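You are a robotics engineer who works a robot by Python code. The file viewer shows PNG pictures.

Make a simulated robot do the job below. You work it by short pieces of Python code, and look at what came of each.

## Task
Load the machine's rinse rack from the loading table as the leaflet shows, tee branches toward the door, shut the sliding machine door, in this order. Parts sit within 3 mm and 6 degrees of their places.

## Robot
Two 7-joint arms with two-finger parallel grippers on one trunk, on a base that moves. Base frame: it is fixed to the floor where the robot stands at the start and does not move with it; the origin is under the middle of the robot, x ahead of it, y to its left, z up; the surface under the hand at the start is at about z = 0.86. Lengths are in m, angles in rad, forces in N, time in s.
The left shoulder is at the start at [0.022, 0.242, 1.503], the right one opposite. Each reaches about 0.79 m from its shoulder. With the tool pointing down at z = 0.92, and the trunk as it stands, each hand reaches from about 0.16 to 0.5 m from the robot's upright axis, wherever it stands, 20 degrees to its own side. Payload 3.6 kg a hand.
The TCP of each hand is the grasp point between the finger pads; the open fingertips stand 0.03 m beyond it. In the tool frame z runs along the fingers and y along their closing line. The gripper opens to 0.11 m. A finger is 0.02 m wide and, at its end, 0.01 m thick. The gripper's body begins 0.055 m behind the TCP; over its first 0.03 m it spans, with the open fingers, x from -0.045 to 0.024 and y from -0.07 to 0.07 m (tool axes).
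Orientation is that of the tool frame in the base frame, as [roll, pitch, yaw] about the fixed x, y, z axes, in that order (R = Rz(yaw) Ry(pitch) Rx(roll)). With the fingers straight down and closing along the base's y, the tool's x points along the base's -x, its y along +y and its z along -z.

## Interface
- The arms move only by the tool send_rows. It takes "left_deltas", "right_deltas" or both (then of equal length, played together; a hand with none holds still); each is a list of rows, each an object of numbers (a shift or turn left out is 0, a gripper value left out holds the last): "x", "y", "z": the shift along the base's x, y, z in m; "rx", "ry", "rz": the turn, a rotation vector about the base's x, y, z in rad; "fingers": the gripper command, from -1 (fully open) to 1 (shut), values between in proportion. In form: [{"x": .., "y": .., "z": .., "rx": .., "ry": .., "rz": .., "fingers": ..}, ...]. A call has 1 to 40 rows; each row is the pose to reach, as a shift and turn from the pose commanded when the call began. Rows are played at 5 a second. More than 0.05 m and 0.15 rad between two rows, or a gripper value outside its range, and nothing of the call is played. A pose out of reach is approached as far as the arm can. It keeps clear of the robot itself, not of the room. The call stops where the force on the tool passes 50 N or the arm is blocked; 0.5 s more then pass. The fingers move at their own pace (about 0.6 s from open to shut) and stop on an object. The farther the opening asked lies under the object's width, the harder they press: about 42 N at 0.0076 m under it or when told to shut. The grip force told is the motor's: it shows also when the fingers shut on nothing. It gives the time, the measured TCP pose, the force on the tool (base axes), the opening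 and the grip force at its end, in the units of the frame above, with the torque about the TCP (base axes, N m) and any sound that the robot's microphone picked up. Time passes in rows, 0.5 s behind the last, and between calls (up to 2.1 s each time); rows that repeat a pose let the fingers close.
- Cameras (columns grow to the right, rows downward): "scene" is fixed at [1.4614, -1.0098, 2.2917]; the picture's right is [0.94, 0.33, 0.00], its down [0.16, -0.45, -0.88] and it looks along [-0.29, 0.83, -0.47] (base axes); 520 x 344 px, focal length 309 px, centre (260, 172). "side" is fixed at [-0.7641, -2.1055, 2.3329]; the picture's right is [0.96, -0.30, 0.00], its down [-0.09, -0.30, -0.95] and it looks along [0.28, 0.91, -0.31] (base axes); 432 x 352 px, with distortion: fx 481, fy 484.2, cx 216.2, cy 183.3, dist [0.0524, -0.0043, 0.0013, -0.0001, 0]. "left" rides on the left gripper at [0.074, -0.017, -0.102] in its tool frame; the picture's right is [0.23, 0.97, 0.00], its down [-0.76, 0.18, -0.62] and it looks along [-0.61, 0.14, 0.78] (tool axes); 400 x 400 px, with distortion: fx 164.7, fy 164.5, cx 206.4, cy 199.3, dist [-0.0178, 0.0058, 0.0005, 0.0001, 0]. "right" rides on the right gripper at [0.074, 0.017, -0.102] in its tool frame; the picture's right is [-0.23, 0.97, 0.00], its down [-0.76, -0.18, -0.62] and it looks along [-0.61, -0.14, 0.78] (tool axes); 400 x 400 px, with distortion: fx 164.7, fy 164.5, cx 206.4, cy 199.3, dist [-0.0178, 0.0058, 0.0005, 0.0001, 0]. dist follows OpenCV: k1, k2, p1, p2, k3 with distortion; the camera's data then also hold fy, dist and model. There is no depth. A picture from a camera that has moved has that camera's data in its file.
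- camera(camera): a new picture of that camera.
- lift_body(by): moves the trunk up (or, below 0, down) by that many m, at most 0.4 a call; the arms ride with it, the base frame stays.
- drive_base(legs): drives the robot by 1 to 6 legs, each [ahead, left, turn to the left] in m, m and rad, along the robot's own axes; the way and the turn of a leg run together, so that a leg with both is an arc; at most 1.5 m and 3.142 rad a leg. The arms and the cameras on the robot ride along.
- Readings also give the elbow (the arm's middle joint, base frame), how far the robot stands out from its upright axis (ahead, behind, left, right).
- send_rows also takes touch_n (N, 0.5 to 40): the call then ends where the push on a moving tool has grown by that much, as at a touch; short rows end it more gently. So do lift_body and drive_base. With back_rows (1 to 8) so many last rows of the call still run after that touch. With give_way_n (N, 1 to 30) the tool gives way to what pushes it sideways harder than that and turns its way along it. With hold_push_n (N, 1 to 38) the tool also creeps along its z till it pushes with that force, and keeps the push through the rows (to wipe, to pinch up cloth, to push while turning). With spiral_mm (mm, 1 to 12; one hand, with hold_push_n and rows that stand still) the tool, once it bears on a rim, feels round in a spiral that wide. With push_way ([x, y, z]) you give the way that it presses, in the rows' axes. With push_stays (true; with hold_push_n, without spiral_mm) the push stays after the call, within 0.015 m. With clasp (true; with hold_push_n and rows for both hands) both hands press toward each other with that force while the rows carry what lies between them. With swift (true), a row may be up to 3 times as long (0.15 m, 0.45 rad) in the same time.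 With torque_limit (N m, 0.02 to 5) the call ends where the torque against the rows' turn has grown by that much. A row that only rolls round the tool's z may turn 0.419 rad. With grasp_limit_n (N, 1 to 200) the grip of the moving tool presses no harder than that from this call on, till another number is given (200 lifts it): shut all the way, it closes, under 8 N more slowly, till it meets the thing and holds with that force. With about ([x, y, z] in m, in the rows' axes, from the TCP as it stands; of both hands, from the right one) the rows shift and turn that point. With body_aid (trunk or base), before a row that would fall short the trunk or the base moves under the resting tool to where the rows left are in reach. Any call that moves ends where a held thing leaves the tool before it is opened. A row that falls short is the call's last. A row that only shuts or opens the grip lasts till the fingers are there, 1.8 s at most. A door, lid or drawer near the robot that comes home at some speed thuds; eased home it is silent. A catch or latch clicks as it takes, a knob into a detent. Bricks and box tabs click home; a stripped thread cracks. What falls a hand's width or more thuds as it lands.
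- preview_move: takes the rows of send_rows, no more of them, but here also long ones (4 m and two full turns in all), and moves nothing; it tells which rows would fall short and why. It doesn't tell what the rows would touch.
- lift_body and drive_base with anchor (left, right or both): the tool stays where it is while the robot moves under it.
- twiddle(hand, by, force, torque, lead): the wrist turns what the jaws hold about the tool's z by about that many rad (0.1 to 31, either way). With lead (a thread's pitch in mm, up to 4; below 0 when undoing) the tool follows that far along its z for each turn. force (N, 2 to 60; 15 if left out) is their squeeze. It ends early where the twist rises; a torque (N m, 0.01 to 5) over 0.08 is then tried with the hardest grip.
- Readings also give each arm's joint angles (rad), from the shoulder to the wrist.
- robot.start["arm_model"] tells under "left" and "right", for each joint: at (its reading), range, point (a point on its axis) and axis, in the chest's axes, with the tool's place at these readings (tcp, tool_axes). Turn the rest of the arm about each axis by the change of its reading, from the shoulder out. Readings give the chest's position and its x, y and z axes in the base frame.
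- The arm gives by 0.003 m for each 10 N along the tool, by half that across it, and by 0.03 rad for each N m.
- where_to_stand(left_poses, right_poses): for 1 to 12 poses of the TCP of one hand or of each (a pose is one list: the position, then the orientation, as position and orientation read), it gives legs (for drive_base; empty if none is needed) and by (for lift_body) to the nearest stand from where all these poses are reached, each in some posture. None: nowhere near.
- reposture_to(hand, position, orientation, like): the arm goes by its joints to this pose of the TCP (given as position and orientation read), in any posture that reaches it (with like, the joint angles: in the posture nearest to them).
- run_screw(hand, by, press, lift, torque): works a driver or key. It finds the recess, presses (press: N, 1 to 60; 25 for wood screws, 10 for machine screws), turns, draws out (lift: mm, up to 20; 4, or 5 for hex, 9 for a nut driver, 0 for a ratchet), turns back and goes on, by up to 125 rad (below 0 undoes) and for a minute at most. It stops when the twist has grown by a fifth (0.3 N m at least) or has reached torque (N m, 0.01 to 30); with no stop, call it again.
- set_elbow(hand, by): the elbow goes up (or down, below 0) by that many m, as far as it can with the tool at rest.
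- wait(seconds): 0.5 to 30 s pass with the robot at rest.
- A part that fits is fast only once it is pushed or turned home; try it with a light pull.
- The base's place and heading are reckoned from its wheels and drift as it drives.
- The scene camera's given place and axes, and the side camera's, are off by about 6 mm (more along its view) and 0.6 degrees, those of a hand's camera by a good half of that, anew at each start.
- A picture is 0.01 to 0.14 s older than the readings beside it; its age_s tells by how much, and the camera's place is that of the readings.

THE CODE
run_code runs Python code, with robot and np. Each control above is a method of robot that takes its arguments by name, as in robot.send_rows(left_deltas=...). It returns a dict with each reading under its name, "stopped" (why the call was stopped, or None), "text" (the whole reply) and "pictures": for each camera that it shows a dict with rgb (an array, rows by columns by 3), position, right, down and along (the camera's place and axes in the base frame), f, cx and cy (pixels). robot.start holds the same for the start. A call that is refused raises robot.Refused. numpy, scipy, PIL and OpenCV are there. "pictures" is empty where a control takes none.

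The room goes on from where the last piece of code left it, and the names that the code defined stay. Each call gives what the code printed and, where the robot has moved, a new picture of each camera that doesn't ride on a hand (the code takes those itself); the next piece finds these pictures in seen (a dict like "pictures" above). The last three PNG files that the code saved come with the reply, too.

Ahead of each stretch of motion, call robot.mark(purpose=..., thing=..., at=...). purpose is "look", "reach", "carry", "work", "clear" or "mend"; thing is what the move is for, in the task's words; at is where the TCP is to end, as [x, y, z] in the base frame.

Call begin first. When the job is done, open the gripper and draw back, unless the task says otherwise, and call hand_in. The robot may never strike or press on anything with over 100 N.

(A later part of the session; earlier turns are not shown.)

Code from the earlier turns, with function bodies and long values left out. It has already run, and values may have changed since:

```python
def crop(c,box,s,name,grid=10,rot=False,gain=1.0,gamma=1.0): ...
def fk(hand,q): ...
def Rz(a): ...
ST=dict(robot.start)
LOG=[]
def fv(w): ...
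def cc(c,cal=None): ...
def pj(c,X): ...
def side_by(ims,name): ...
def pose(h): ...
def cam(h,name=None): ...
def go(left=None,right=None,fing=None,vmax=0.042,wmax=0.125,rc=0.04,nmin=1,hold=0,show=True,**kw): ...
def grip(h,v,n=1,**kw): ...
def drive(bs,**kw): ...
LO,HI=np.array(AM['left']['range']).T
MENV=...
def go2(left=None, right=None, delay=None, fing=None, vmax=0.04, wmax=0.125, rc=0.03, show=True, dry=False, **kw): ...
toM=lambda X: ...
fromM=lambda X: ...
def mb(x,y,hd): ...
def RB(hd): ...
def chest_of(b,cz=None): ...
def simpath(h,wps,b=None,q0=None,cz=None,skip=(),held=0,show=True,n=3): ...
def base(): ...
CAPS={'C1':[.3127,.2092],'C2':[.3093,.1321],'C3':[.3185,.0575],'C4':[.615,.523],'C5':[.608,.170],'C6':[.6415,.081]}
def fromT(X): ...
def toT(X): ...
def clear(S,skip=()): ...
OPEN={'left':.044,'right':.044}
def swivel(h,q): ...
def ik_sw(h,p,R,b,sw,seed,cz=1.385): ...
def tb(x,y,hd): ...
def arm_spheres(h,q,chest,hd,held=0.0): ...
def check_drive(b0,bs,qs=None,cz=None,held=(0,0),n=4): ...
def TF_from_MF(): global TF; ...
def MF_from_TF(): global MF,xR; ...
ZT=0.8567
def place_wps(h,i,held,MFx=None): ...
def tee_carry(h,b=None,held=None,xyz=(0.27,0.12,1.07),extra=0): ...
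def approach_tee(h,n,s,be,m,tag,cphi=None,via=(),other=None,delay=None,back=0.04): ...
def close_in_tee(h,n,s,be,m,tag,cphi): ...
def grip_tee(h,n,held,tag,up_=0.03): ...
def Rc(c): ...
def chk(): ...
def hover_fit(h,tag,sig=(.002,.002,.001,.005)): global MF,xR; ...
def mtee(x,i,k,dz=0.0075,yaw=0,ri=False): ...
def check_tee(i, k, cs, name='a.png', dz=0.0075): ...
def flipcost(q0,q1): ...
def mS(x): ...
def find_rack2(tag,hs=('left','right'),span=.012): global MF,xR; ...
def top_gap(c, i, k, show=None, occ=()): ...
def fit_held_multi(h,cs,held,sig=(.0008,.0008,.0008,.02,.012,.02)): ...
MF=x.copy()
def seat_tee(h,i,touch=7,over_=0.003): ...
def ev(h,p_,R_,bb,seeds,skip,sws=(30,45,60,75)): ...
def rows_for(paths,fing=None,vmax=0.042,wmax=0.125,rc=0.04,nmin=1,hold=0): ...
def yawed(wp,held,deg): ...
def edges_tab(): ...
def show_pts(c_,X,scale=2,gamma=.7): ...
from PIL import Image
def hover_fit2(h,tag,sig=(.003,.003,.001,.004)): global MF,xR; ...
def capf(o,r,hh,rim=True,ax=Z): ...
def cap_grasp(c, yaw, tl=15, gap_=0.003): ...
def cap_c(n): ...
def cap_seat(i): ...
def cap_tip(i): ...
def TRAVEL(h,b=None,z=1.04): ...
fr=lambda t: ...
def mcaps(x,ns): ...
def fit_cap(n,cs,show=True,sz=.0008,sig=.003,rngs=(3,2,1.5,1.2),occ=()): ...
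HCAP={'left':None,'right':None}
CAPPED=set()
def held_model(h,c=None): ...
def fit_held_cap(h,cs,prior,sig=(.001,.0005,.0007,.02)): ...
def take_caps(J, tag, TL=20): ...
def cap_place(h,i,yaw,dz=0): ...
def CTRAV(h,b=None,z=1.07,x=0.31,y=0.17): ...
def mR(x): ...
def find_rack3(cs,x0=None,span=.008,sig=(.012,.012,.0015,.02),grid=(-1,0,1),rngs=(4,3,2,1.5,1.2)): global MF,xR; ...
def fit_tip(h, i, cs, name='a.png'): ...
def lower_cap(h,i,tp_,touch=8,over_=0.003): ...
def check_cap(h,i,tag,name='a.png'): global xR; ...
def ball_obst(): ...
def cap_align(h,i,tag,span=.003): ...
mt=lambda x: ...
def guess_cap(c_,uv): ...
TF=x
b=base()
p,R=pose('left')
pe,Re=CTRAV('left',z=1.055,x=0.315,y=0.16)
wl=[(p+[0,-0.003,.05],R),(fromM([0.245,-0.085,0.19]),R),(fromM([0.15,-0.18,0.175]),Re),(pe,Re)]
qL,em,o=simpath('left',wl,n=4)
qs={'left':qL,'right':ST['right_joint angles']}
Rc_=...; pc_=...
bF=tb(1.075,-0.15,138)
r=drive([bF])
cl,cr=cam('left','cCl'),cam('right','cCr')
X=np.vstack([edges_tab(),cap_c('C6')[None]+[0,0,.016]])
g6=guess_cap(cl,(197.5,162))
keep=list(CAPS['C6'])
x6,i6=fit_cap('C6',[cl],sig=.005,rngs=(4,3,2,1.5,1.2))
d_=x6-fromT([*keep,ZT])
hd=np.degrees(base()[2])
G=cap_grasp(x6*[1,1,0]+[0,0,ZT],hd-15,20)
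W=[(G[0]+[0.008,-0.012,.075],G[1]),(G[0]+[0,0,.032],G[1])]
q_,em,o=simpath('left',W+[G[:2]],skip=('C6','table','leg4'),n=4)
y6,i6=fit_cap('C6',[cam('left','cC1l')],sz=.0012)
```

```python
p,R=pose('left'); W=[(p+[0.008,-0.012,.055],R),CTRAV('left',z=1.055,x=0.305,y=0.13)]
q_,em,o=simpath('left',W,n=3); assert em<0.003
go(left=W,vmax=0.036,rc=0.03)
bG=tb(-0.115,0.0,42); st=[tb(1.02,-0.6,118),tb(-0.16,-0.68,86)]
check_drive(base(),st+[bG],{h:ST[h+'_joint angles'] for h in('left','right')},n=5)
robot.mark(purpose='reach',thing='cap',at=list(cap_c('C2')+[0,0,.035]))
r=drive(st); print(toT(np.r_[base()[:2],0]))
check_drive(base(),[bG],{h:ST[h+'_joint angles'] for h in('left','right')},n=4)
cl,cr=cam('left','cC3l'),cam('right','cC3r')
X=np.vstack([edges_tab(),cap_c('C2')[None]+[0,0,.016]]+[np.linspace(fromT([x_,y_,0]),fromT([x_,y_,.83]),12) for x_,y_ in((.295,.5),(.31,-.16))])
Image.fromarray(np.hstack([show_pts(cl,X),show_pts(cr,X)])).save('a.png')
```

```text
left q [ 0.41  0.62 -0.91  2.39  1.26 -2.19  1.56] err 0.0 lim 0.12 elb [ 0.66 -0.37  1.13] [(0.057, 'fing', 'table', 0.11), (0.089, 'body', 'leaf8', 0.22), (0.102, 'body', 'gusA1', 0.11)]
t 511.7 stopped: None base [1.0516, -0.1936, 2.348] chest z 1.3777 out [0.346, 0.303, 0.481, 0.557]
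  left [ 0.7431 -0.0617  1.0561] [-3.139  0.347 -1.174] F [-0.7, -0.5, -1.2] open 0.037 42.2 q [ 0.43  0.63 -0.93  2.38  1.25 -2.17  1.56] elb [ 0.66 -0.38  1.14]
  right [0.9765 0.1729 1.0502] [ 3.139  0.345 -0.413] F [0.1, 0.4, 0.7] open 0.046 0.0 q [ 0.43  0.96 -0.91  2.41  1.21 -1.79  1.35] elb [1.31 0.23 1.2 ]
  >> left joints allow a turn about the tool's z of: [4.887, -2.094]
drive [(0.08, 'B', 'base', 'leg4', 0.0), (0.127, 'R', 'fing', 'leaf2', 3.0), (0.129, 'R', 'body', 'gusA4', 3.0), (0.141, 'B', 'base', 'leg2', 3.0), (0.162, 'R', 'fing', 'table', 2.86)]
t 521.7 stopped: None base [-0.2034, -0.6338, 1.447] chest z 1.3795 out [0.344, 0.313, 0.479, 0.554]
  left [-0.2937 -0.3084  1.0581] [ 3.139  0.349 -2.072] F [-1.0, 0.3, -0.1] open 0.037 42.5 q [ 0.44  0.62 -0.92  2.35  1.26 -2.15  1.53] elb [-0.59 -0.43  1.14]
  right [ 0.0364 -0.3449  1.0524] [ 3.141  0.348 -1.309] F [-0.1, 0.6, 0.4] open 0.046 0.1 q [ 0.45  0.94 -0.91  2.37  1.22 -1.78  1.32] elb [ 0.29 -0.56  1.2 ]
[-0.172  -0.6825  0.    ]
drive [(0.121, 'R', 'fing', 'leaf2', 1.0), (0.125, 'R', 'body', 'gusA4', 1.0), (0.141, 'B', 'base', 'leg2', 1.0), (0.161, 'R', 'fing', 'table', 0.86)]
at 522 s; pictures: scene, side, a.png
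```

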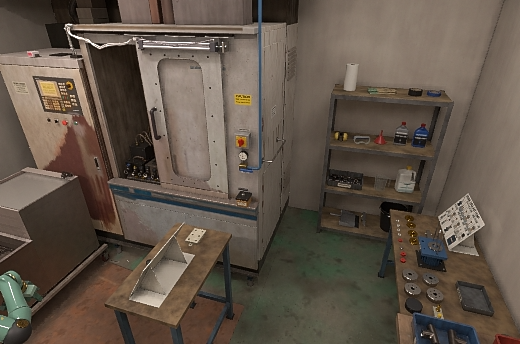

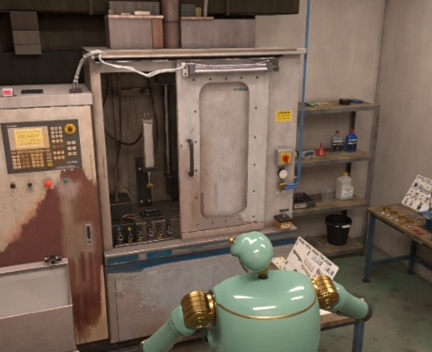

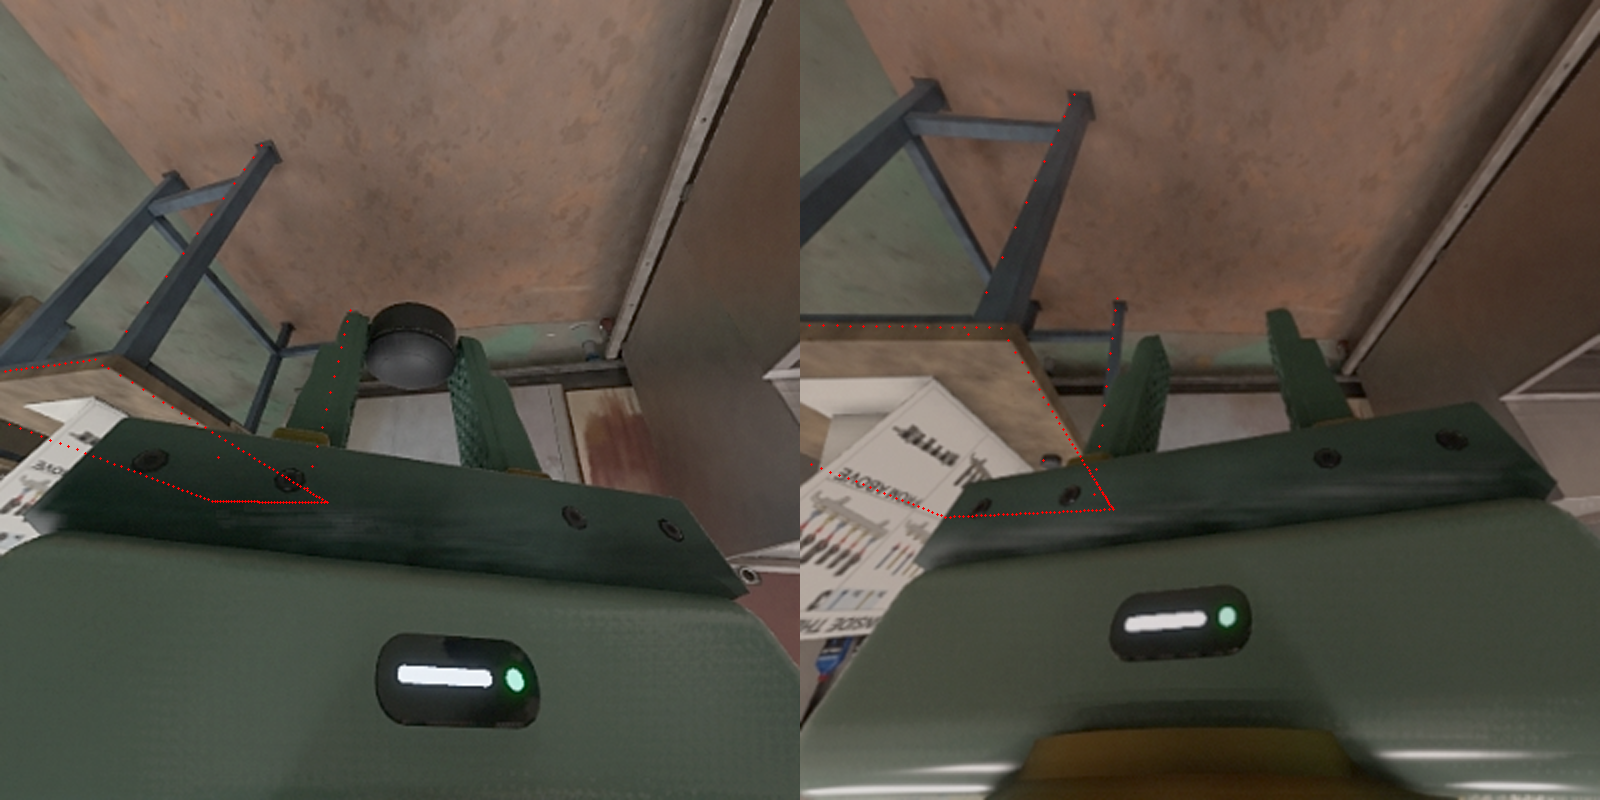

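```python
r=drive([bG]); print(toT(np.r_[base()[:2],0]))
cl,cr=cam('left','cC4l'),cam('right','cC4r')
X=np.vstack([edges_tab(),cap_c('C2')[None]+[0,0,.016],np.linspace(fromT([.365,-.14,ZT]),fromT([.365,.29,ZT]),30)])
Image.fromarray(np.hstack([show_pts(cl,X),show_pts(cr,X)])).save('a.png'); print(pj(cc(cl),X[160:161]),pj(cc(cr),X[160:161]))
```

```text
t 528.5 stopped: None base [-0.1065, 0.0458, 0.683] chest z 1.381 out [0.346, 0.328, 0.481, 0.557]
  left [0.0581 0.3452 1.0612] [ 3.141  0.351 -2.841] F [0.2, -0.4, 0.4] open 0.037 42.1 q [ 0.43  0.63 -0.93  2.39  1.26 -2.18  1.57] elb [-0.24  0.46  1.14]
  right [0.2699 0.0896 1.0536] [ 3.141  0.346 -2.077] F [-0.5, -0.4, -0.7] open 0.046 0.1 q [ 0.44  0.96 -0.91  2.41  1.21 -1.79  1.35] elb [ 0.3  -0.24  1.2 ]
[-0.1044  0.0134  0.    ]
[[ 68.0176 145.8896]] [[199.1259 130.9711]]
at 528 s; pictures: scene, side, a.png
```

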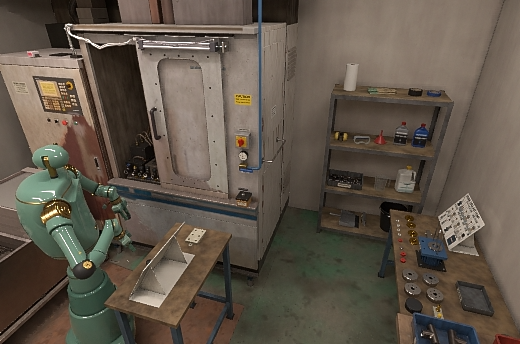

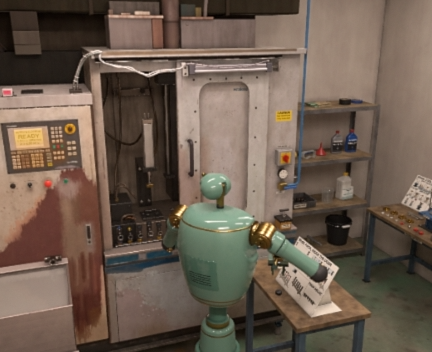

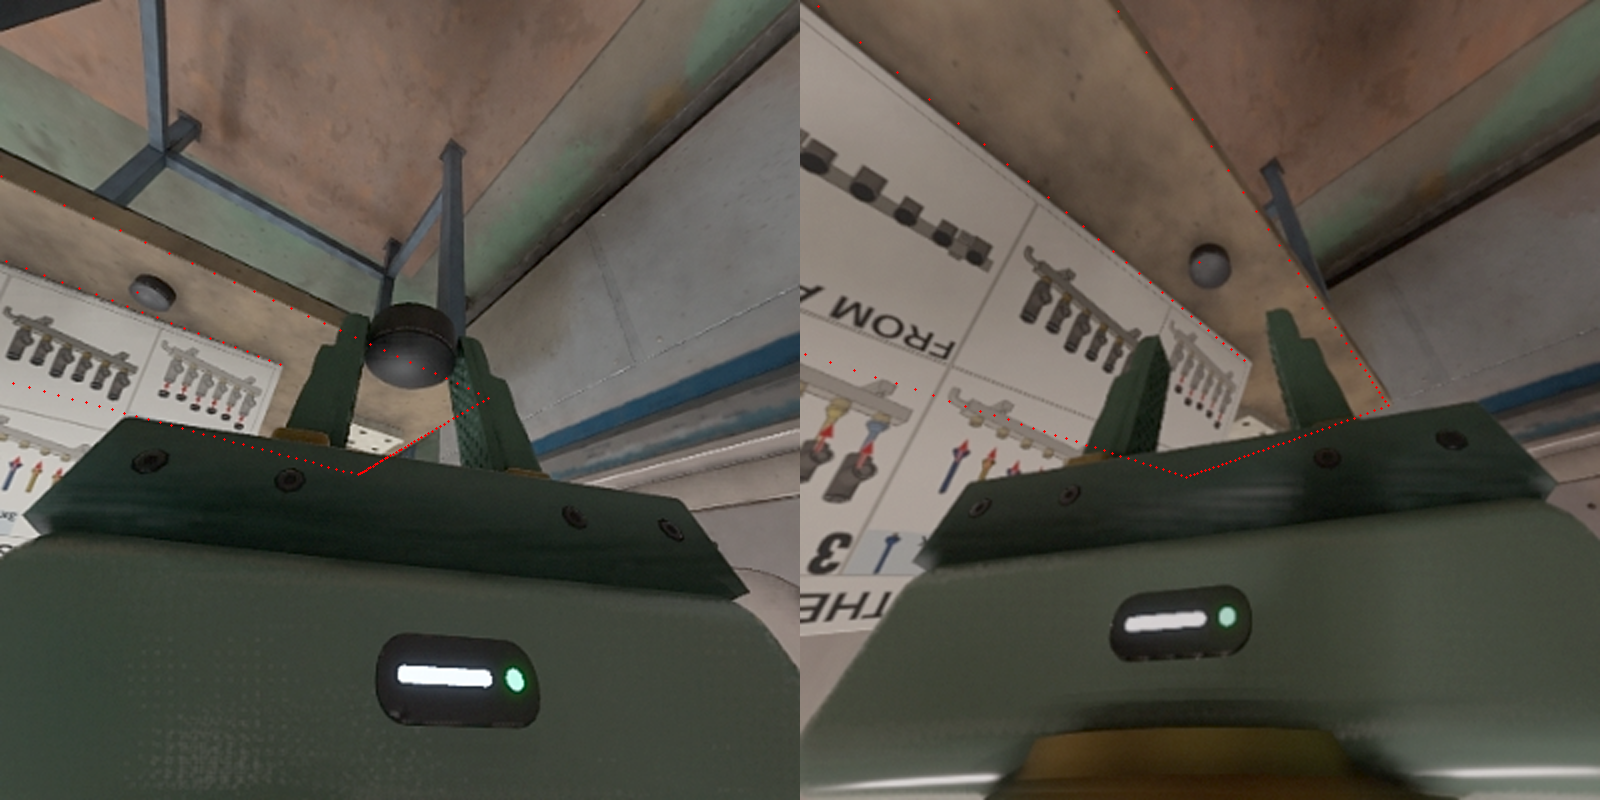

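```python
g2=guess_cap(cr,(204.5,132.5)); keep=list(CAPS['C2']); CAPS['C2']=list(toT(g2)[:2]); x2,i2=fit_cap('C2',[cr],sig=.005,rngs=(4,3,2,1.5,1.2))
d_=x2-fromT([*keep,ZT]); TF[:2]+=d_[:2]; MF_from_TF(); CAPS['C2']=keep; print(d_,toT(np.r_[base()[:2],0]))
yw=np.degrees(TF[2])+32; G=cap_grasp(x2*[1,1,0]+[0,0,ZT],yw,20); W=[(G[0]+[-0.012,-0.006,.075],G[1]),(G[0]+[0,0,.032],G[1])]
OPEN['right']=.05; q_,em,o=simpath('right',W+[G[:2]],skip=('C2','table'),n=4); assert em<0.002 and o[0][0]>0.015
robot.mark(purpose='reach',thing='cap',at=list(G[0]))
go(right=W,fing={'right':fv(.05)},vmax=0.032,rc=0.02)
y2,i2=fit_cap('C2',[cam('right','cC5r')],sz=.0012); side_by(i2,'b.png')
assert np.linalg.norm(y2-x2)<0.004
take_caps({'right':('C2',y2,yw)},'cC6')
```

```text
fit n,med px [(80, 0.19)]
C2 [0.3194 0.162  0.857 ] moved mm [1.6 1.8 0.3] sd [0.35 0.47 0.73]
[-0.0004  0.0141  0.0003] [-0.1032 -0.0007  0.    ]
right q [ 0.4   0.55 -1.02  1.73  0.75 -1.58  1.63] err 0.0 lim 0.15 elb [ 0.25 -0.16  1.12] [(0.023, 'fing', 'leaf0', 1.0)]
t 530.4 stopped: None base [-0.1066, 0.0457, 0.683] chest z 1.381 out [0.415, 0.328, 0.481, 0.465]
  left [0.0575 0.3457 1.0615] [-3.14   0.351 -2.841] F [0.0, -1.4, -0.1] open 0.037 42.0 q [ 0.43  0.63 -0.93  2.39  1.27 -2.19  1.57] elb [-0.24  0.46  1.14]
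  right [0.3116 0.1579 0.9248] [-3.141  0.347 -2.635] F [0.2, 0.0, 0.5] open 0.0502 0.0 q [ 0.41  0.57 -0.99  1.83  0.83 -1.7   1.68] elb [ 0.26 -0.16  1.13]
  >> right joints allow a turn about the tool's z of: [2.094, -5.411]
fit n,med px [(79, 0.18)]
C2 [0.3197 0.1607 0.8569] moved mm [ 0.2 -1.3  0.2] sd [0.36 0.16 0.52]
t 532.4 stopped: None base [-0.1066, 0.0457, 0.683] chest z 1.381 out [0.415, 0.328, 0.481, 0.461]
  left [0.0575 0.3457 1.0615] [-3.14   0.351 -2.841] F [-0.4, -0.1, 0.2] open 0.037 42.4 q [ 0.43  0.63 -0.93  2.39  1.27 -2.19  1.57] elb [-0.24  0.46  1.14]
  right [0.3122 0.1569 0.8914] [ 3.141  0.347 -2.635] F [0.1, -0.3, 0.5] open 0.0502 0.1 q [ 0.39  0.55 -1.01  1.73  0.74 -1.57  1.62] elb [ 0.25 -0.16  1.12]
  >> right joints allow a turn about the tool's z of: [2.094, -5.411]
fit n,med px [(74, 0.19)]
C2 [0.3197 0.1616 0.8566] moved mm [ 0.1  0.9 -0.1] sd [0.39 0.23 0.41]
right cap in tool [ 3.   0.3 35.2] planned [ 3.6 -0.  35.4]
{'right': (0.0369, 42.0, [0.1, 0.2, 1.6])}
t 534.1 stopped: None base [-0.1066, 0.0457, 0.683] chest z 1.381 out [0.415, 0.328, 0.481, 0.468]
  left [0.0575 0.3456 1.0615] [-3.14   0.351 -2.841] F [-0.2, -0.3, -0.6] open 0.037 42.2 q [ 0.43  0.63 -0.93  2.39  1.27 -2.19  1.57] elb [-0.24  0.46  1.14]
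  right [0.3143 0.156  0.9226] [ 3.141  0.351 -2.636] F [0.2, 0.0, -0.6] open 0.0369 41.7 q [ 0.41  0.58 -1.    1.83  0.82 -1.68  1.67] elb [ 0.26 -0.16  1.13]
  >> right joints allow a turn about the tool's z of: [2.094, -5.411]
fit n,med px [(37, 0.11), (37, 0.1)]
right cap in hand [ 3.5 -0.5 35. ] shift [ 0.4 -0.5 -0.2] tilt 0.8 sd [0.2 0.1 0.4 6.8]
at 534 s; pictures: scene, side, b.png, a.png
```

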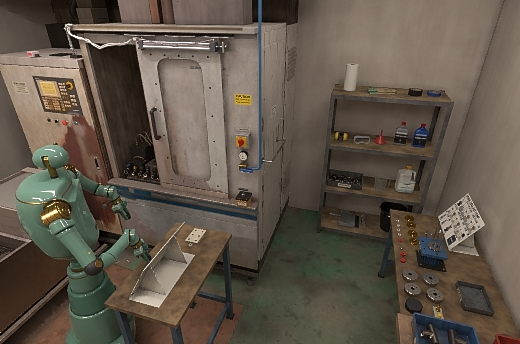

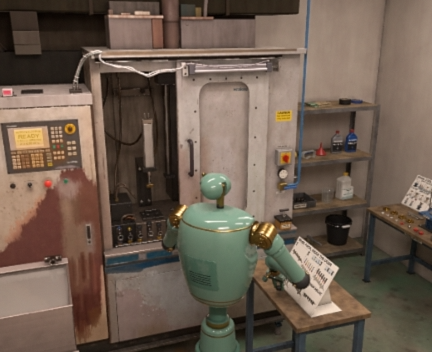

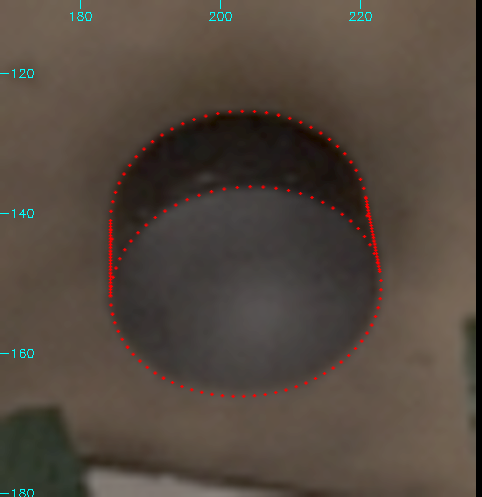

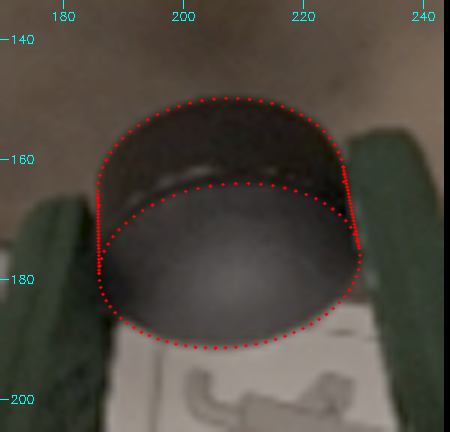

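```python
p,R=pose('right'); W=[(p+[-0.015,-0.006,.055],R),CTRAV('right',z=1.06,x=0.31,y=0.16)]
q_,em,o=simpath('right',W,n=3); assert em<0.003
go(right=W,vmax=0.036,rc=0.03)
bM=mb(0.08,-0.557,90); qs={h:ST[h+'_joint angles'] for h in('left','right')}
check_drive(base(),[bM],qs,n=6); check_drive(base(),[mb(0.12,-0.72,84),bM],qs,n=6)
```

```text
right q [ 0.48  0.79 -0.96  2.41  1.26 -2.01  1.5 ] err 0.0 lim 0.11 elb [ 0.29 -0.2   1.17] [(0.042, 'fing', 'leaf0', 0.1), (0.057, 'fing', 'table', 0.1), (0.119, 'fore', 'gusA4', 0.6)]
t 536.3 stopped: None base [-0.1066, 0.0457, 0.683] chest z 1.381 out [0.344, 0.328, 0.481, 0.52]
  left [0.0576 0.3456 1.0615] [-3.14   0.351 -2.841] F [-1.0, 0.1, -0.3] open 0.037 42.0 q [ 0.43  0.63 -0.93  2.39  1.27 -2.19  1.57] elb [-0.24  0.46  1.14]
  right [0.2427 0.1235 1.0617] [ 3.141  0.346 -2.076] F [-1.3, -0.4, -0.7] open 0.0369 42.6 q [ 0.48  0.78 -0.95  2.41  1.26 -2.01  1.5 ] elb [ 0.29 -0.21  1.17]
  >> right joints allow a turn about the tool's z of: [2.094, -4.712]
drive [(0.061, 'L', 'body', 'cab', 1.0), (0.066, 'R', 'upper', 'gusA4', 0.21), (0.083, 'L', 'upper', 'tank', 1.0), (0.101, 'R', 'upper', 'gusB4', 0.43), (0.102, 'B', 'base', 'sill', 1.0), (0.105, 'R', 'fing', 'sill', 1.0)]
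drive [(0.061, 'L', 'body', 'cab', 2.0), (0.074, 'R', 'upper', 'gusA4', 0.21), (0.083, 'L', 'upper', 'tank', 2.0), (0.102, 'B', 'base', 'sill', 2.0), (0.105, 'R', 'fing', 'sill', 2.0), (0.106, 'L', 'fing', 'sill', 2.0)]
at 536 s; pictures: scene, side
```

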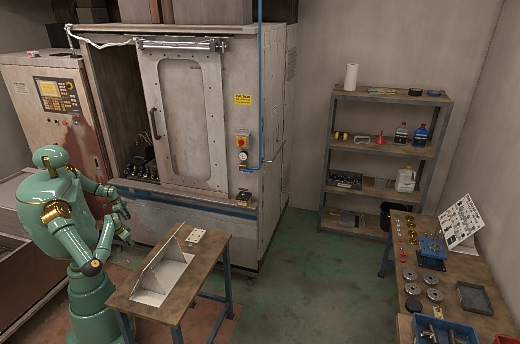

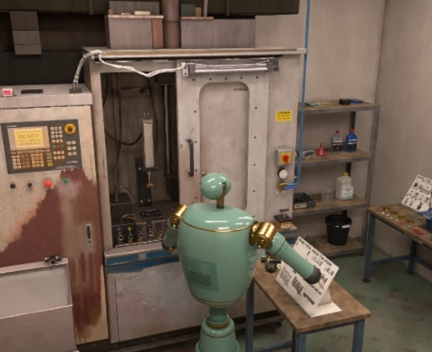

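```python
import inspect
chk()
print(base(), pose('left'), pose('right'))
print(MF, bM, CAPPED)
```

```text
[-0.0991  0.0518  0.6821] (array([0.0574, 0.3457, 1.0616]), array([[-0.8965, -0.2977,  0.3279],
       [-0.2796,  0.9546,  0.1024],
       [-0.3436,  0.0002, -0.9391]])) (array([0.2423, 0.1234, 1.061 ]), array([[-0.4557, -0.875 ,  0.1633],
       [-0.823 ,  0.484 ,  0.2974],
       [-0.3393,  0.0011, -0.9407]]))
[-0.4288  1.0365  0.9262 -0.027 ] [-0.3639  0.4776  1.5438] {2, 3, 4, 5}
at 536 s; pictures: none, as the robot has not moved
```

```python
print(MENV)
print(toM(np.r_[bM[:2],0]), np.degrees(bM[2]-MF[3]))
qs={h:np.array(ST[h+'_joint angles']) for h in('left','right')}
print(check_drive(base(),[bM],qs))
for h,i,yaws in(('left',1,(90,95,100,105)),('right',0,(100,110,115))):
    for yaw in yaws:
        t,R=cap_place(h,i,yaw)
        tm=toM(t)
        wps=[(fromM([tm[0]+(0.02 if h=='left' else 0.03),-0.16,0.2]),R),(t+Rz(MF[3])@[0,-.04,.064],R),(t+[0,0,.05],R),(t,R)]
        print(h,i,yaw,tm.round(3)); simpath(h,wps,b=bM,n=5)
```

```text
{'sill': ((-0.13, -0.18, -0.93), (1.27, -0.075, 0.012)), 'jambL': ((-0.16, -0.098, -0.93), (-0.057, -0.07, 1.3)), 'cab': ((-1, -0.155, -0.93), (-0.12, 0.5, 1.0)), 'btn': ((-0.7, -0.195, 0.48), (-0.21, -0.14, 0.88)), 'door': ((0.398, -0.125, -0.93), (1.27, -0.08, 1.3)), 'handle': ((0.46, -0.175, 0.46), (0.5, -0.11, 0.72)), 'sw': ((1.04, -0.2, 0), (1.23, -0.09, 0.63)), 'blk1': ((-0.06, 0.038, -0.1), (0.12, 0.6, 0.11)), 'blk3': ((0.125, 0.056, -0.1), (0.8, 0.6, 0.096)), 'blk2': ((-0.09, 0.125, -0.1), (0.115, 0.45, 0.3)), 'wallL': ((-0.2, -0.08, -0.93), (-0.082, 0.6, 1.3)), 'tank': ((-1.5, -1.55, -0.93), (-0.375, -0.16, 0.08)), 'plate': ((0.15, 0.07, 0.09), (0.34, 0.25, 0.125))}
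[ 0.08   -0.557  -0.9262] 90.0
drive [(0.061, 'L', 'body', 'cab', 1.0), (0.066, 'R', 'upper', 'gusA4', 0.21), (0.083, 'L', 'upper', 'tank', 1.0), (0.101, 'R', 'upper', 'gusB4', 0.43)]
None
left 1 90 [ 0.068 -0.009  0.119]
left q [ 0.93  0.01 -0.97  1.16  1.01 -1.81  1.42] err 0.0 lim 0.17 elb [-0.58  0.76  1.2 ] [(0.007, 'fing', 'tee2', 1.0), (0.022, 'fing', 'noz2', 0.93), (0.022, 'fore', 'jambL', 0.93), (0.024, 'fore', 'cab', 0.87), (0.027, 'fing', 'blk1', 1.0)]
left 1 95 [ 0.069 -0.009  0.119]
left q [ 0.95 -0.01 -0.98  1.14  1.01 -1.83  1.53] err 0.0 lim 0.17 elb [-0.57  0.77  1.2 ] [(0.007, 'fing', 'tee2', 1.0), (0.022, 'fing', 'noz2', 0.93), (0.025, 'fing', 'blk1', 1.0), (0.026, 'fore', 'jambL', 0.93), (0.028, 'fore', 'cab', 0.87)]
left 1 100 [ 0.07  -0.009  0.119]
left q [ 0.96 -0.03 -1.    1.11  1.01 -1.85  1.63] err 0.0 lim 0.15 elb [-0.56  0.77  1.2 ] [(0.007, 'fing', 'tee2', 1.0), (0.022, 'fing', 'blk1', 1.0), (0.022, 'fing', 'noz2', 0.94), (0.029, 'fore', 'jambL', 0.94), (0.03, 'fore', 'cab', 0.88)]
left 1 105 [ 0.071 -0.009  0.119]
left q [ 0.97 -0.04 -1.01  1.08  1.02 -1.87  1.73] err 0.0 lim 0.13 elb [-0.56  0.77  1.21] [(0.007, 'fing', 'tee2', 1.0), (0.02, 'fing', 'blk1', 1.0), (0.022, 'fing', 'noz2', 0.94), (0.032, 'fore', 'cab', 0.88), (0.033, 'fore', 'jambL', 0.94)]
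right 0 100 [ 0.001 -0.009  0.135]
right q [ 1.07 -0.22 -1.08  0.87  1.04 -1.64  1.26] err 0.0 lim 0.14 elb [-0.21  0.76  1.24] [(0.004, 'fing', 'tee1', 1.0), (0.009, 'body', 'jambL', 0.76), (0.022, 'fing', 'blk1', 1.0), (0.022, 'fing', 'noz1', 0.94), (0.025, 'fing', 'hose', 1.0)]
right 0 110 [ 0.003 -0.009  0.135]
right q [ 1.05 -0.18 -1.04  0.91  1.06 -1.62  1.05] err 0.0 lim 0.14 elb [-0.2   0.76  1.23] [(0.004, 'fing', 'tee1', 1.0), (0.009, 'body', 'jambL', 0.76), (0.018, 'fing', 'blk1', 1.0), (0.021, 'fing', 'hose', 1.0), (0.022, 'fing', 'noz1', 0.94)]
right 0 115 [ 0.003 -0.008  0.135]
right q [ 1.04 -0.17 -1.02  0.92  1.07 -1.61  0.94] err 0.0 lim 0.14 elb [-0.19  0.76  1.23] [(0.004, 'fing', 'tee1', 1.0), (0.009, 'body', 'jambL', 0.76), (0.016, 'fing', 'blk1', 1.0), (0.02, 'fing', 'hose', 1.0), (0.022, 'fing', 'noz1', 0.94)]
at 536 s; pictures: none, as the robot has not moved
```

```python
robot.mark(purpose='carry',thing='the last two caps to the rinse rack',at=[float(v) for v in cap_place('left',1,100)[0]])
r=drive([bM]); print(r['stopped'], r['text'][:300]); print(base(), toM(np.r_[base()[:2],0]))
cl,cr=cam('left','m4L'),cam('right','m4R'); find_rack3([cl,cr],span=.012)
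```

```text
t 539.7 stopped: None base [-0.3712, 0.4778, 1.527] chest z 1.3815 out [0.343, 0.306, 0.48, 0.52]
  left [-0.4887  0.7929  1.0607] [ 3.14   0.353 -1.991] F [-0.2, -0.4, 0.0] open 0.037 42.3 q [ 0.43  0.63 -0.93  2.39  1.27 -2.19  1.57] elb [-0.77  0.64  1.14]
  right [-0.2003  0.786   1.0624] [ 3.138  0.348 -1.226] F [0.9, -0.1, -0.8] open 0.0369 42.2 q [ 0.48  0.78 -0.95  2.41  1.26 -2.02  1.5 ] elb [0.08 0.61 1.17]
None clock: 539.7
left_position: [-0.4887, 0.7929, 1.0607]
left_orientation: [3.14, 0.353, -1.991]
left_ft_force: [-0.2, -0.4, 0.0]
left_moment: [0.03, 0.03, 0.0]
left_opening: 0.037
left_grip_force: 42.3
left_joint angles: [0.433, 0.63, -0.929, 2.388, 1.267, -2.187, 1.574]
left_elbow: [-0.7726, 0.6415, 
[-0.3726  0.4824  1.5313] [ 0.0712 -0.5524 -0.9262]
[(264, array([-1. ,  1.4,  1.2, -6.1])), (263, array([-1. ,  1.4,  1.2, -5.8])), (263, array([-1.1,  1.2,  1.3, -5.3])), (263, array([-1.1,  1.2,  1.3, -5.2]))]
rack [-0.4298  1.038   0.9274 -0.0331] base [ 0.0756 -0.5534]
at 540 s; pictures: scene, side, a.png
```

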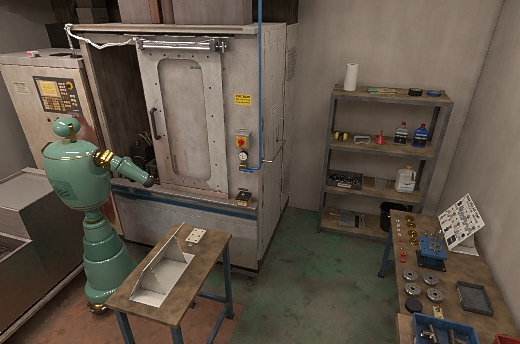

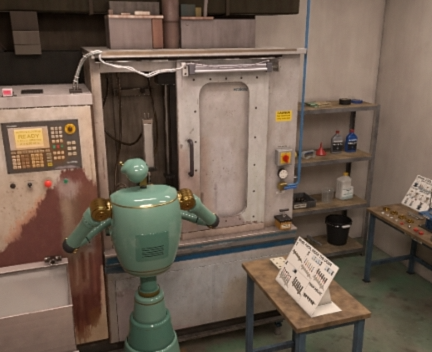

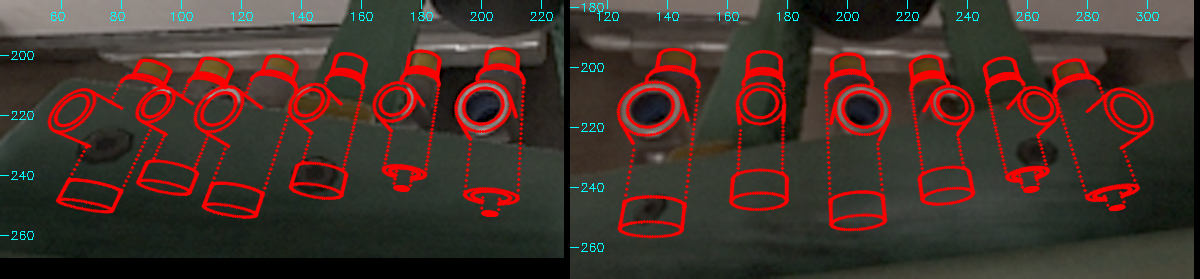

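```python
side_by([crop(cl,(0,0,400,400),2,None,gamma=.6),crop(cr,(0,0,400,400),2,None,gamma=.6)],'a.png')
print(toM(pose('left')[0]),toM(pose('right')[0]), swivel('left',np.array(ST['left_joint angles'])), swivel('right',np.array(ST['right_joint angles'])))
Rm=Rz(MF[3])
for yaw in (95,100,105):
    t,R=cap_place('left',1,yaw)
    for wx in (0.06,0.09):
        wps=[(fromM([wx,-0.17,0.18]),R),(t+Rm@[0.004,-.04,.06],R),(t+[0,0,.05],R),(t,R)]
        q,_,_=simpath('left',wps,n=6); print(swivel('left',q))
go2(left=wps[:3]+[(t+[0,0,.021],R)],dry=True)
```

```text
[-0.0506 -0.2468  0.133 ] [ 0.2384 -0.2441  0.1351] 48.54781765018064 58.014076319308714
left q [ 0.94 -0.01 -0.99  1.16  1.02 -1.85  1.55] err 0.0 lim 0.17 elb [-0.58  0.77  1.2 ] [(0.007, 'fing', 'tee2', 1.0), (0.022, 'fing', 'noz2', 0.93), (0.024, 'fore', 'jambL', 0.93), (0.025, 'fing', 'blk1', 1.0), (0.025, 'fore', 'cab', 0.87), (0.039, 'fing', 'cap3', 0.87)]
44.17425052689442
left q [ 0.94 -0.01 -0.99  1.16  1.02 -1.85  1.55] err 0.0 lim 0.17 elb [-0.58  0.77  1.2 ] [(0.007, 'fing', 'tee2', 1.0), (0.022, 'fing', 'noz2', 0.93), (0.024, 'fore', 'jambL', 0.93), (0.025, 'fing', 'blk1', 1.0), (0.025, 'fore', 'cab', 0.87), (0.039, 'fing', 'cap3', 0.87)]
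44.41408896154447
left q [ 0.95 -0.02 -1.    1.13  1.02 -1.87  1.65] err 0.0 lim 0.14 elb [-0.57  0.77  1.2 ] [(0.007, 'fing', 'tee2', 1.0), (0.022, 'fing', 'blk1', 1.0), (0.022, 'fing', 'noz2', 0.94), (0.027, 'fore', 'cab', 0.88), (0.028, 'fore', 'jambL', 0.94), (0.038, 'fing', 'cap3', 0.88)]
44.612029608789726
left q [ 0.95 -0.02 -1.    1.13  1.02 -1.87  1.65] err 0.0 lim 0.13 elb [-0.57  0.77  1.2 ] [(0.007, 'fing', 'tee2', 1.0), (0.022, 'fing', 'blk1', 1.0), (0.022, 'fing', 'noz2', 0.94), (0.026, 'fore', 'cab', 0.94), (0.027, 'fore', 'jambL', 0.94), (0.038, 'fing', 'cap3', 0.88)]
44.878562574541306
left q [ 0.97 -0.04 -1.01  1.1   1.02 -1.89  1.75] err 0.0 lim 0.11 elb [-0.56  0.77  1.21] [(0.007, 'fing', 'tee2', 1.0), (0.02, 'fing', 'blk1', 1.0), (0.022, 'fing', 'noz2', 0.94), (0.029, 'fore', 'cab', 0.88), (0.032, 'fore', 'jambL', 0.94), (0.038, 'fing', 'cap3', 0.88)]
45.03643104675337
left q [ 0.97 -0.04 -1.01  1.1   1.02 -1.89  1.75] err 0.0 lim 0.09 elb [-0.56  0.77  1.21] [(0.007, 'fing', 'tee2', 1.0), (0.02, 'fing', 'blk1', 1.0), (0.022, 'fing', 'noz2', 0.94), (0.029, 'fore', 'cab', 0.88), (0.032, 'fore', 'jambL', 0.94), (0.038, 'fing', 'cap3', 0.88)]
45.293098071835985
12 rows; arm gap (np.float64(0.033), 6) every row is in reach
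at 540 s; pictures: scene, side, a.png
```

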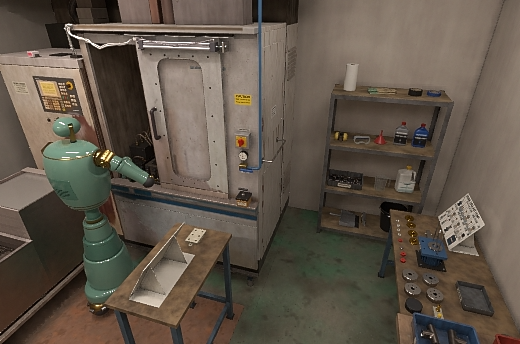

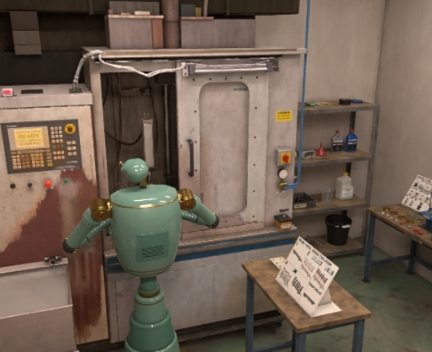

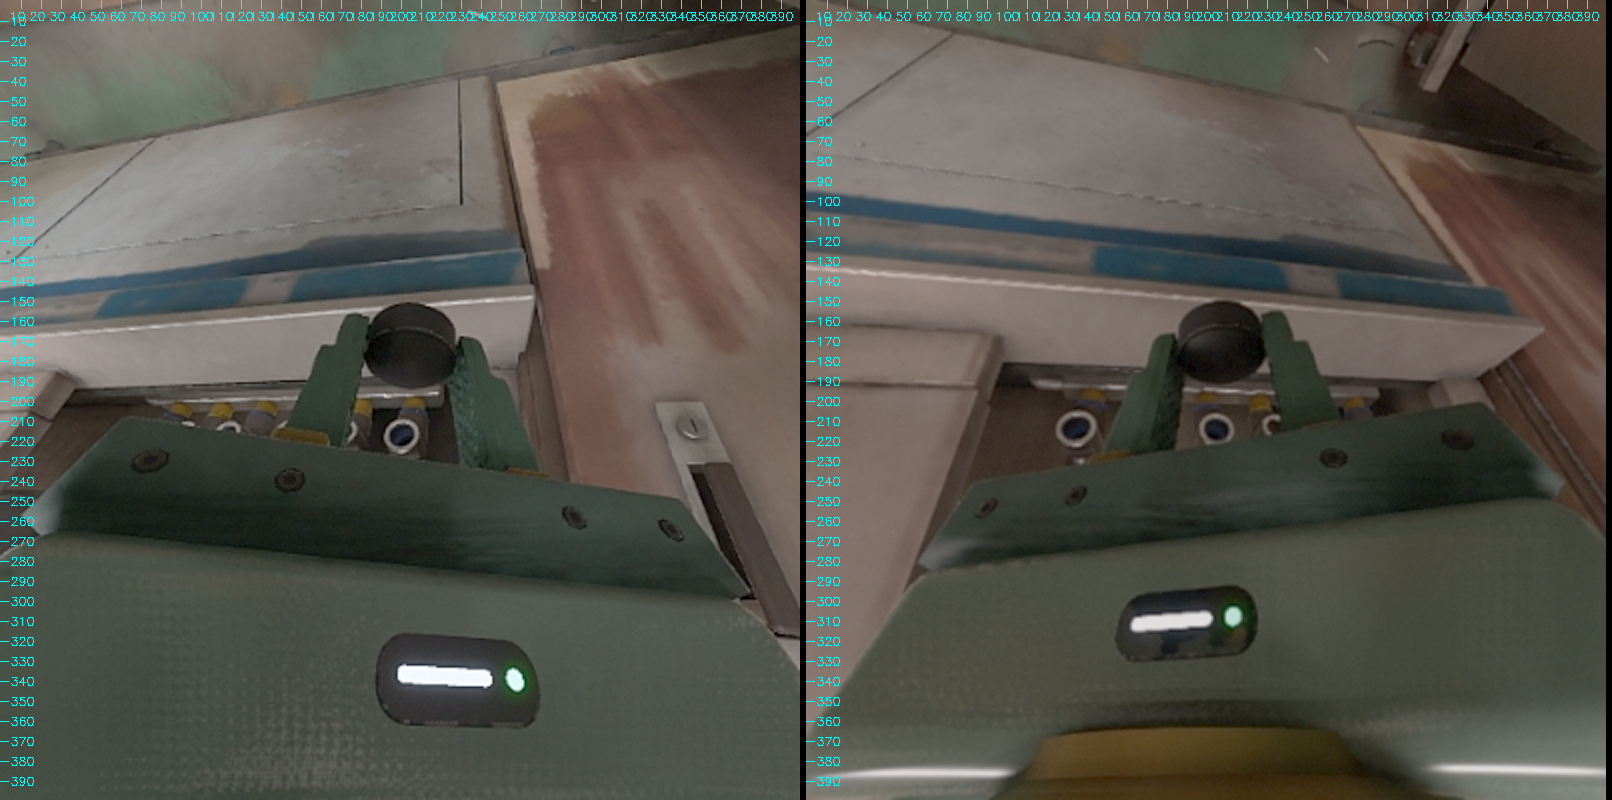

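```python
b=base()
for yaw in (100,105):
  t,R=cap_place('left',1,yaw)
  for sw in (20,30,40,50,60):
    out=[]
    for dz in (0,0.05):
        res=ik_sw('left',t+[0,0,dz],R,b,sw,np.array([ 0.95,-0.02,-1.,1.13,1.02,-1.87,1.65]),None)
        q=res[0] if isinstance(res,tuple) else res
        out.append([c_ for c_ in clear(arm_spheres('left',q,chest_of(b,None),b[2])) if c_[2]!='fing'][:2])
    print(yaw,sw,np.round(q,2),out)
```

```text
100 20 [ 0.84 -0.18 -0.62  1.22  0.82 -2.15  1.56] [[(0.048, 'jambL', 'fore'), (0.063, 'cab', 'fore')], [(0.046, 'jambL', 'fore'), (0.06, 'cab', 'fore')]]
100 30 [ 0.9  -0.11 -0.76  1.22  0.97 -2.12  1.64] [[(0.04, 'jambL', 'fore'), (0.049, 'cab', 'fore')], [(0.037, 'jambL', 'fore'), (0.044, 'cab', 'fore')]]
100 40 [ 0.98 -0.04 -0.9   1.22  1.09 -2.08  1.72] [[(0.032, 'jambL', 'fore'), (0.036, 'cab', 'fore')], [(0.028, 'cab', 'fore'), (0.029, 'jambL', 'fore')]]
100 50 [ 1.05  0.01 -1.04  1.22  1.2  -2.01  1.77] [[(0.023, 'cab', 'fore'), (0.025, 'jambL', 'fore')], [(0.015, 'cab', 'fore'), (0.022, 'jambL', 'fore')]]
100 60 [ 1.14  0.05 -1.19  1.22  1.3  -1.92  1.81] [[(0.012, 'cab', 'fore'), (0.02, 'jambL', 'fore')], [(0.004, 'cab', 'fore'), (0.016, 'jambL', 'fore')]]
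105 20 [ 0.85 -0.2  -0.62  1.19  0.81 -2.17  1.65] [[(0.039, 'hose', 'body'), (0.051, 'jambL', 'fore')], [(0.05, 'jambL', 'fore'), (0.063, 'cab', 'fore')]]
105 30 [ 0.92 -0.12 -0.76  1.19  0.96 -2.15  1.74] [[(0.039, 'hose', 'body'), (0.043, 'jambL', 'fore')], [(0.041, 'jambL', 'fore'), (0.046, 'cab', 'fore')]]
105 40 [ 0.98 -0.06 -0.9   1.19  1.09 -2.1   1.81] [[(0.036, 'jambL', 'fore'), (0.039, 'cab', 'fore')], [(0.031, 'cab', 'fore'), (0.033, 'jambL', 'fore')]]
105 50 [ 1.06 -0.01 -1.05  1.19  1.2  -2.04  1.87] [[(0.026, 'cab', 'fore'), (0.03, 'jambL', 'fore')], [(0.018, 'cab', 'fore'), (0.025, 'jambL', 'fore')]]
105 60 [ 1.15  0.03 -1.2   1.19  1.31 -1.95  1.91] [[(0.015, 'cab', 'fore'), (0.023, 'jambL', 'fore')], [(0.007, 'cab', 'fore'), (0.018, 'jambL', 'fore')]]
at 540 s; pictures: none, as the robot has not moved
```

```python
q0=np.array(ST['left_joint angles']); p,R=pose('left'); ch=chest_of(b,None)
t,Rt=cap_place('left',1,102)
wps=[(fromM([0.06,-0.17,0.18]),Rt),(t+Rm@[0.002,-.04,.06],Rt),(t+[0,0,.05],Rt),(t,Rt)]
for sw in (48,40,35,30,25):
    q,e,es=ik_sw('left',p,R,b,sw,q0,None); print(sw,q.round(2),round(e,4),(ch+RB(b[2])@fk('left',q)[2][3]).round(3), [c_ for c_ in clear(arm_spheres('left',q,ch,b[2]))][:2])
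    q2,_,_=simpath('left',wps,q0=q,n=5); print('  ->',swivel('left',q2))
print(LO,HI)
```

```text
48 [ 0.43  0.62 -0.93  2.39  1.27 -2.2   1.58] 0.0 [-0.771  0.643  1.139] [(0.057, 'cab', 'body'), (0.08, 'tank', 'upper')]
left q [ 0.95 -0.03 -1.    1.12  1.01 -1.88  1.69] err 0.0 lim 0.12 elb [-0.57  0.77  1.2 ] [(0.007, 'fing', 'tee2', 1.0), (0.021, 'fing', 'blk1', 1.0), (0.023, 'fing', 'noz2', 0.94), (0.028, 'fore', 'cab', 0.88), (0.03, 'fore', 'jambL', 0.94)]
  -> 44.43183874799019
40 [ 0.31  0.54 -0.8   2.39  1.26 -2.3   1.52] 0.0 [-0.752  0.62   1.117] [(0.057, 'cab', 'body'), (0.069, 'tank', 'upper')]
left q [ 0.94 -0.04 -0.97  1.12  0.99 -1.89  1.68] err 0.0001 lim 0.03 elb [-0.57  0.77  1.2 ] [(0.007, 'fing', 'tee2', 1.0), (0.021, 'fing', 'blk1', 1.0), (0.023, 'fing', 'noz2', 0.94), (0.031, 'fore', 'cab', 0.94), (0.031, 'fore', 'jambL', 0.94)]
  -> 42.57877185300836
35 [ 0.25  0.49 -0.73  2.39  1.26 -2.35  1.48] 0.0 [-0.738  0.606  1.105] [(0.057, 'cab', 'body'), (0.067, 'tank', 'upper')]
left q [ 0.94 -0.04 -0.97  1.12  0.99 -1.89  1.68] err 0.0001 lim 0.03 elb [-0.57  0.77  1.2 ] [(0.007, 'fing', 'tee2', 1.0), (0.021, 'fing', 'blk1', 1.0), (0.023, 'fing', 'noz2', 0.94), (0.03, 'fore', 'cab', 0.94), (0.031, 'fore', 'jambL', 0.94)]
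  -> 42.82581057587533
30 [ 0.19  0.43 -0.67  2.39  1.24 -2.41  1.43] 0.0 [-0.722  0.592  1.094] [(0.057, 'cab', 'body'), (0.071, 'tank', 'upper')]
left q [ 0.94 -0.04 -0.98  1.12  1.   -1.89  1.68] err 0.0 lim 0.05 elb [-0.57  0.77  1.2 ] [(0.007, 'fing', 'tee2', 1.0), (0.021, 'fing', 'blk1', 1.0), (0.023, 'fing', 'noz2', 0.94), (0.03, 'fore', 'cab', 0.94), (0.031, 'fore', 'jambL', 0.94)]
  -> 42.990348394620696
25 [ 0.14  0.36 -0.61  2.39  1.23 -2.46  1.38] 0.0 [-0.706  0.578  1.085] [(0.057, 'cab', 'body'), (0.079, 'tank', 'upper')]
left q [ 0.94 -0.04 -0.98  1.12  1.   -1.89  1.68] err 0.0001 lim 0.06 elb [-0.57  0.77  1.2 ] [(0.007, 'fing', 'tee2', 1.0), (0.021, 'fing', 'blk1', 1.0), (0.023, 'fing', 'noz2', 0.94), (0.03, 'fore', 'cab', 0.94), (0.031, 'fore', 'jambL', 0.94)]
  -> 42.96043925074477
[-1.1519 -0.4014 -2.5656  0.0349 -2.8623 -2.8623 -3.002 ] [2.9671 2.5656 2.5656 2.5133 2.8623 2.8623 3.002 ]
at 540 s; pictures: none, as the robot has not moved
```

```python
for y in (-0.17,-0.13,-0.10,-0.07,-0.05):
    o=[]
    for sw in (45,55,62):
        q,e,es=ik_sw('left',fromM([0.07,y,0.18]),Rt,b,sw,np.array([0.8,0.1,-1,1.5,1.1,-2,1.7]),None)
        o.append([c_ for c_ in clear(arm_spheres('left',q,ch,b[2])) if c_[2]!='fing'][0])
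    print(y,o)
# arm gap
go2(left=[(fromM([0.05,-0.18,0.175]),Rt),(fromM([0.07,-0.09,0.18]),Rt)],dry=True)
go2(left=[(fromM([0.04,-0.16,0.175]),Rt),(fromM([0.07,-0.09,0.18]),Rt)],dry=True)
simpath('left',[(fromM([0.04,-0.16,0.175]),Rt),(fromM([0.07,-0.09,0.18]),Rt)],n=5)
print([ (l['t'] if 't' in l else None) for l in []]); print(type(LOG), len(LOG))
```

```text
-0.17 [(0.077, 'cab', 'fore'), (0.057, 'cab', 'upper'), (0.043, 'cab', 'upper')]
-0.13 [(0.059, 'cab', 'fore'), (0.044, 'cab', 'fore'), (0.035, 'cab', 'fore')]
-0.1 [(0.047, 'cab', 'fore'), (0.033, 'cab', 'fore'), (0.024, 'cab', 'fore')]
-0.07 [(0.037, 'cab', 'fore'), (0.023, 'cab', 'fore'), (0.015, 'cab', 'fore')]
-0.05 [(0.031, 'cab', 'fore'), (0.017, 'cab', 'fore'), (0.009, 'cab', 'fore')]
10 rows; arm gap (np.float64(0.062), 7) every row is in reach
9 rows; arm gap (np.float64(0.069), 6) every row is in reach
left q [ 0.85  0.03 -0.95  1.61  1.34 -2.47  2.17] err 0.0 lim 0.16 elb [-0.59  0.76  1.18] [(0.052, 'fore', 'cab', 1.0), (0.057, 'body', 'jambL', 0.82), (0.081, 'fing', 'cap3', 1.0), (0.084, 'upper', 'tank', 0.09), (0.087, 'body', 'wallL', 0.82)]
[]
<class 'list'> 168
at 540 s; pictures: scene, side
```

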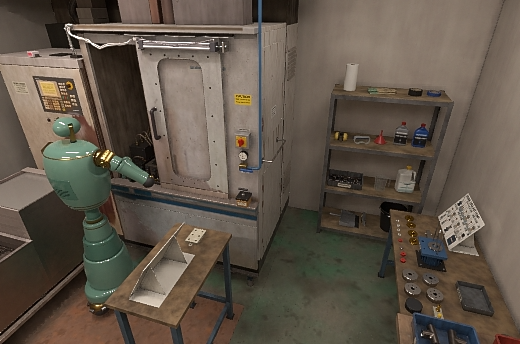

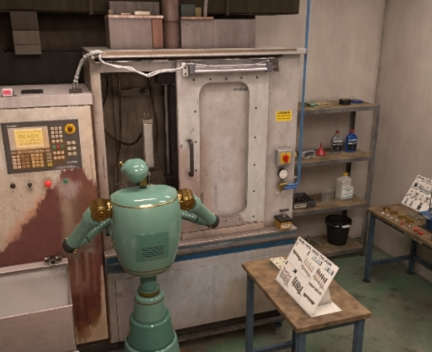

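```python
robot.mark(purpose='carry',thing='cap to the tee at rack place 2',at=[float(v) for v in t])
r=go(left=[(fromM([0.04,-0.16,0.175]),Rt),(fromM([0.07,-0.09,0.175]),Rt)],vmax=0.035)
q_=np.array(ST['left_joint angles']); print(swivel('left',q_), clear(arm_spheres('left',q_,chest_of(base(),None),base()[2]))[:3])
cl=cam('left','m4L2'); find_rack3([cl],span=.005)
t,Rt=cap_place('left',1,102)
q2,_,_=simpath('left',[(t+Rm@[0.002,-.04,.055],Rt),(t+[0,0,.045],Rt),(t,Rt)],n=6); print(swivel('left',q2))
```

```text
t 542.6 stopped: None base [-0.371, 0.4777, 1.527] chest z 1.3801 out [0.495, 0.306, 0.317, 0.52]
  left [-0.3646  0.9482  1.0996] [ 3.141  0.354 -1.396] F [-0.8, 0.0, -1.1] open 0.037 42.2 q [ 0.97  0.12 -1.12  1.61  1.4  -2.3   2.19] elb [-0.61  0.78  1.2 ]
  right [-0.1994  0.7852  1.0627] [ 3.138  0.346 -1.228] F [-0.6, -0.7, 0.4] open 0.0369 41.9 q [ 0.48  0.79 -0.94  2.41  1.27 -2.02  1.51] elb [0.08 0.61 1.17]
  >> left joints allow a turn about the tool's z of: [5.236, -1.222]
52.09916456110424 [(0.032, 'cab', 'fore'), (0.058, 'jambL', 'fore'), (0.075, 'cap3', 'fing')]
[(463, array([-0.9,  4.4, -1. , -6.8])), (461, array([-0.8,  4.3, -1. , -6.7])), (461, array([-0.6,  4.5, -1.2, -6.6])), (457, array([-0.9,  4.1, -0.8, -6.9]))]
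rack [-0.4307  1.0424  0.9263 -0.04  ] base [ 0.0807 -0.5567]
left q [ 1.03  0.   -1.12  1.11  1.11 -1.82  1.72] err 0.0 lim 0.4 elb [-0.58  0.79  1.22] [(0.007, 'fing', 'tee2', 1.0), (0.02, 'fing', 'noz2', 0.83), (0.02, 'fore', 'cab', 0.67), (0.021, 'fing', 'blk1', 1.0), (0.026, 'fore', 'jambL', 0.83), (0.033, 'fing', 'cap3', 0.67)]
53.04878801841117
at 543 s; pictures: scene, side, a.png
```

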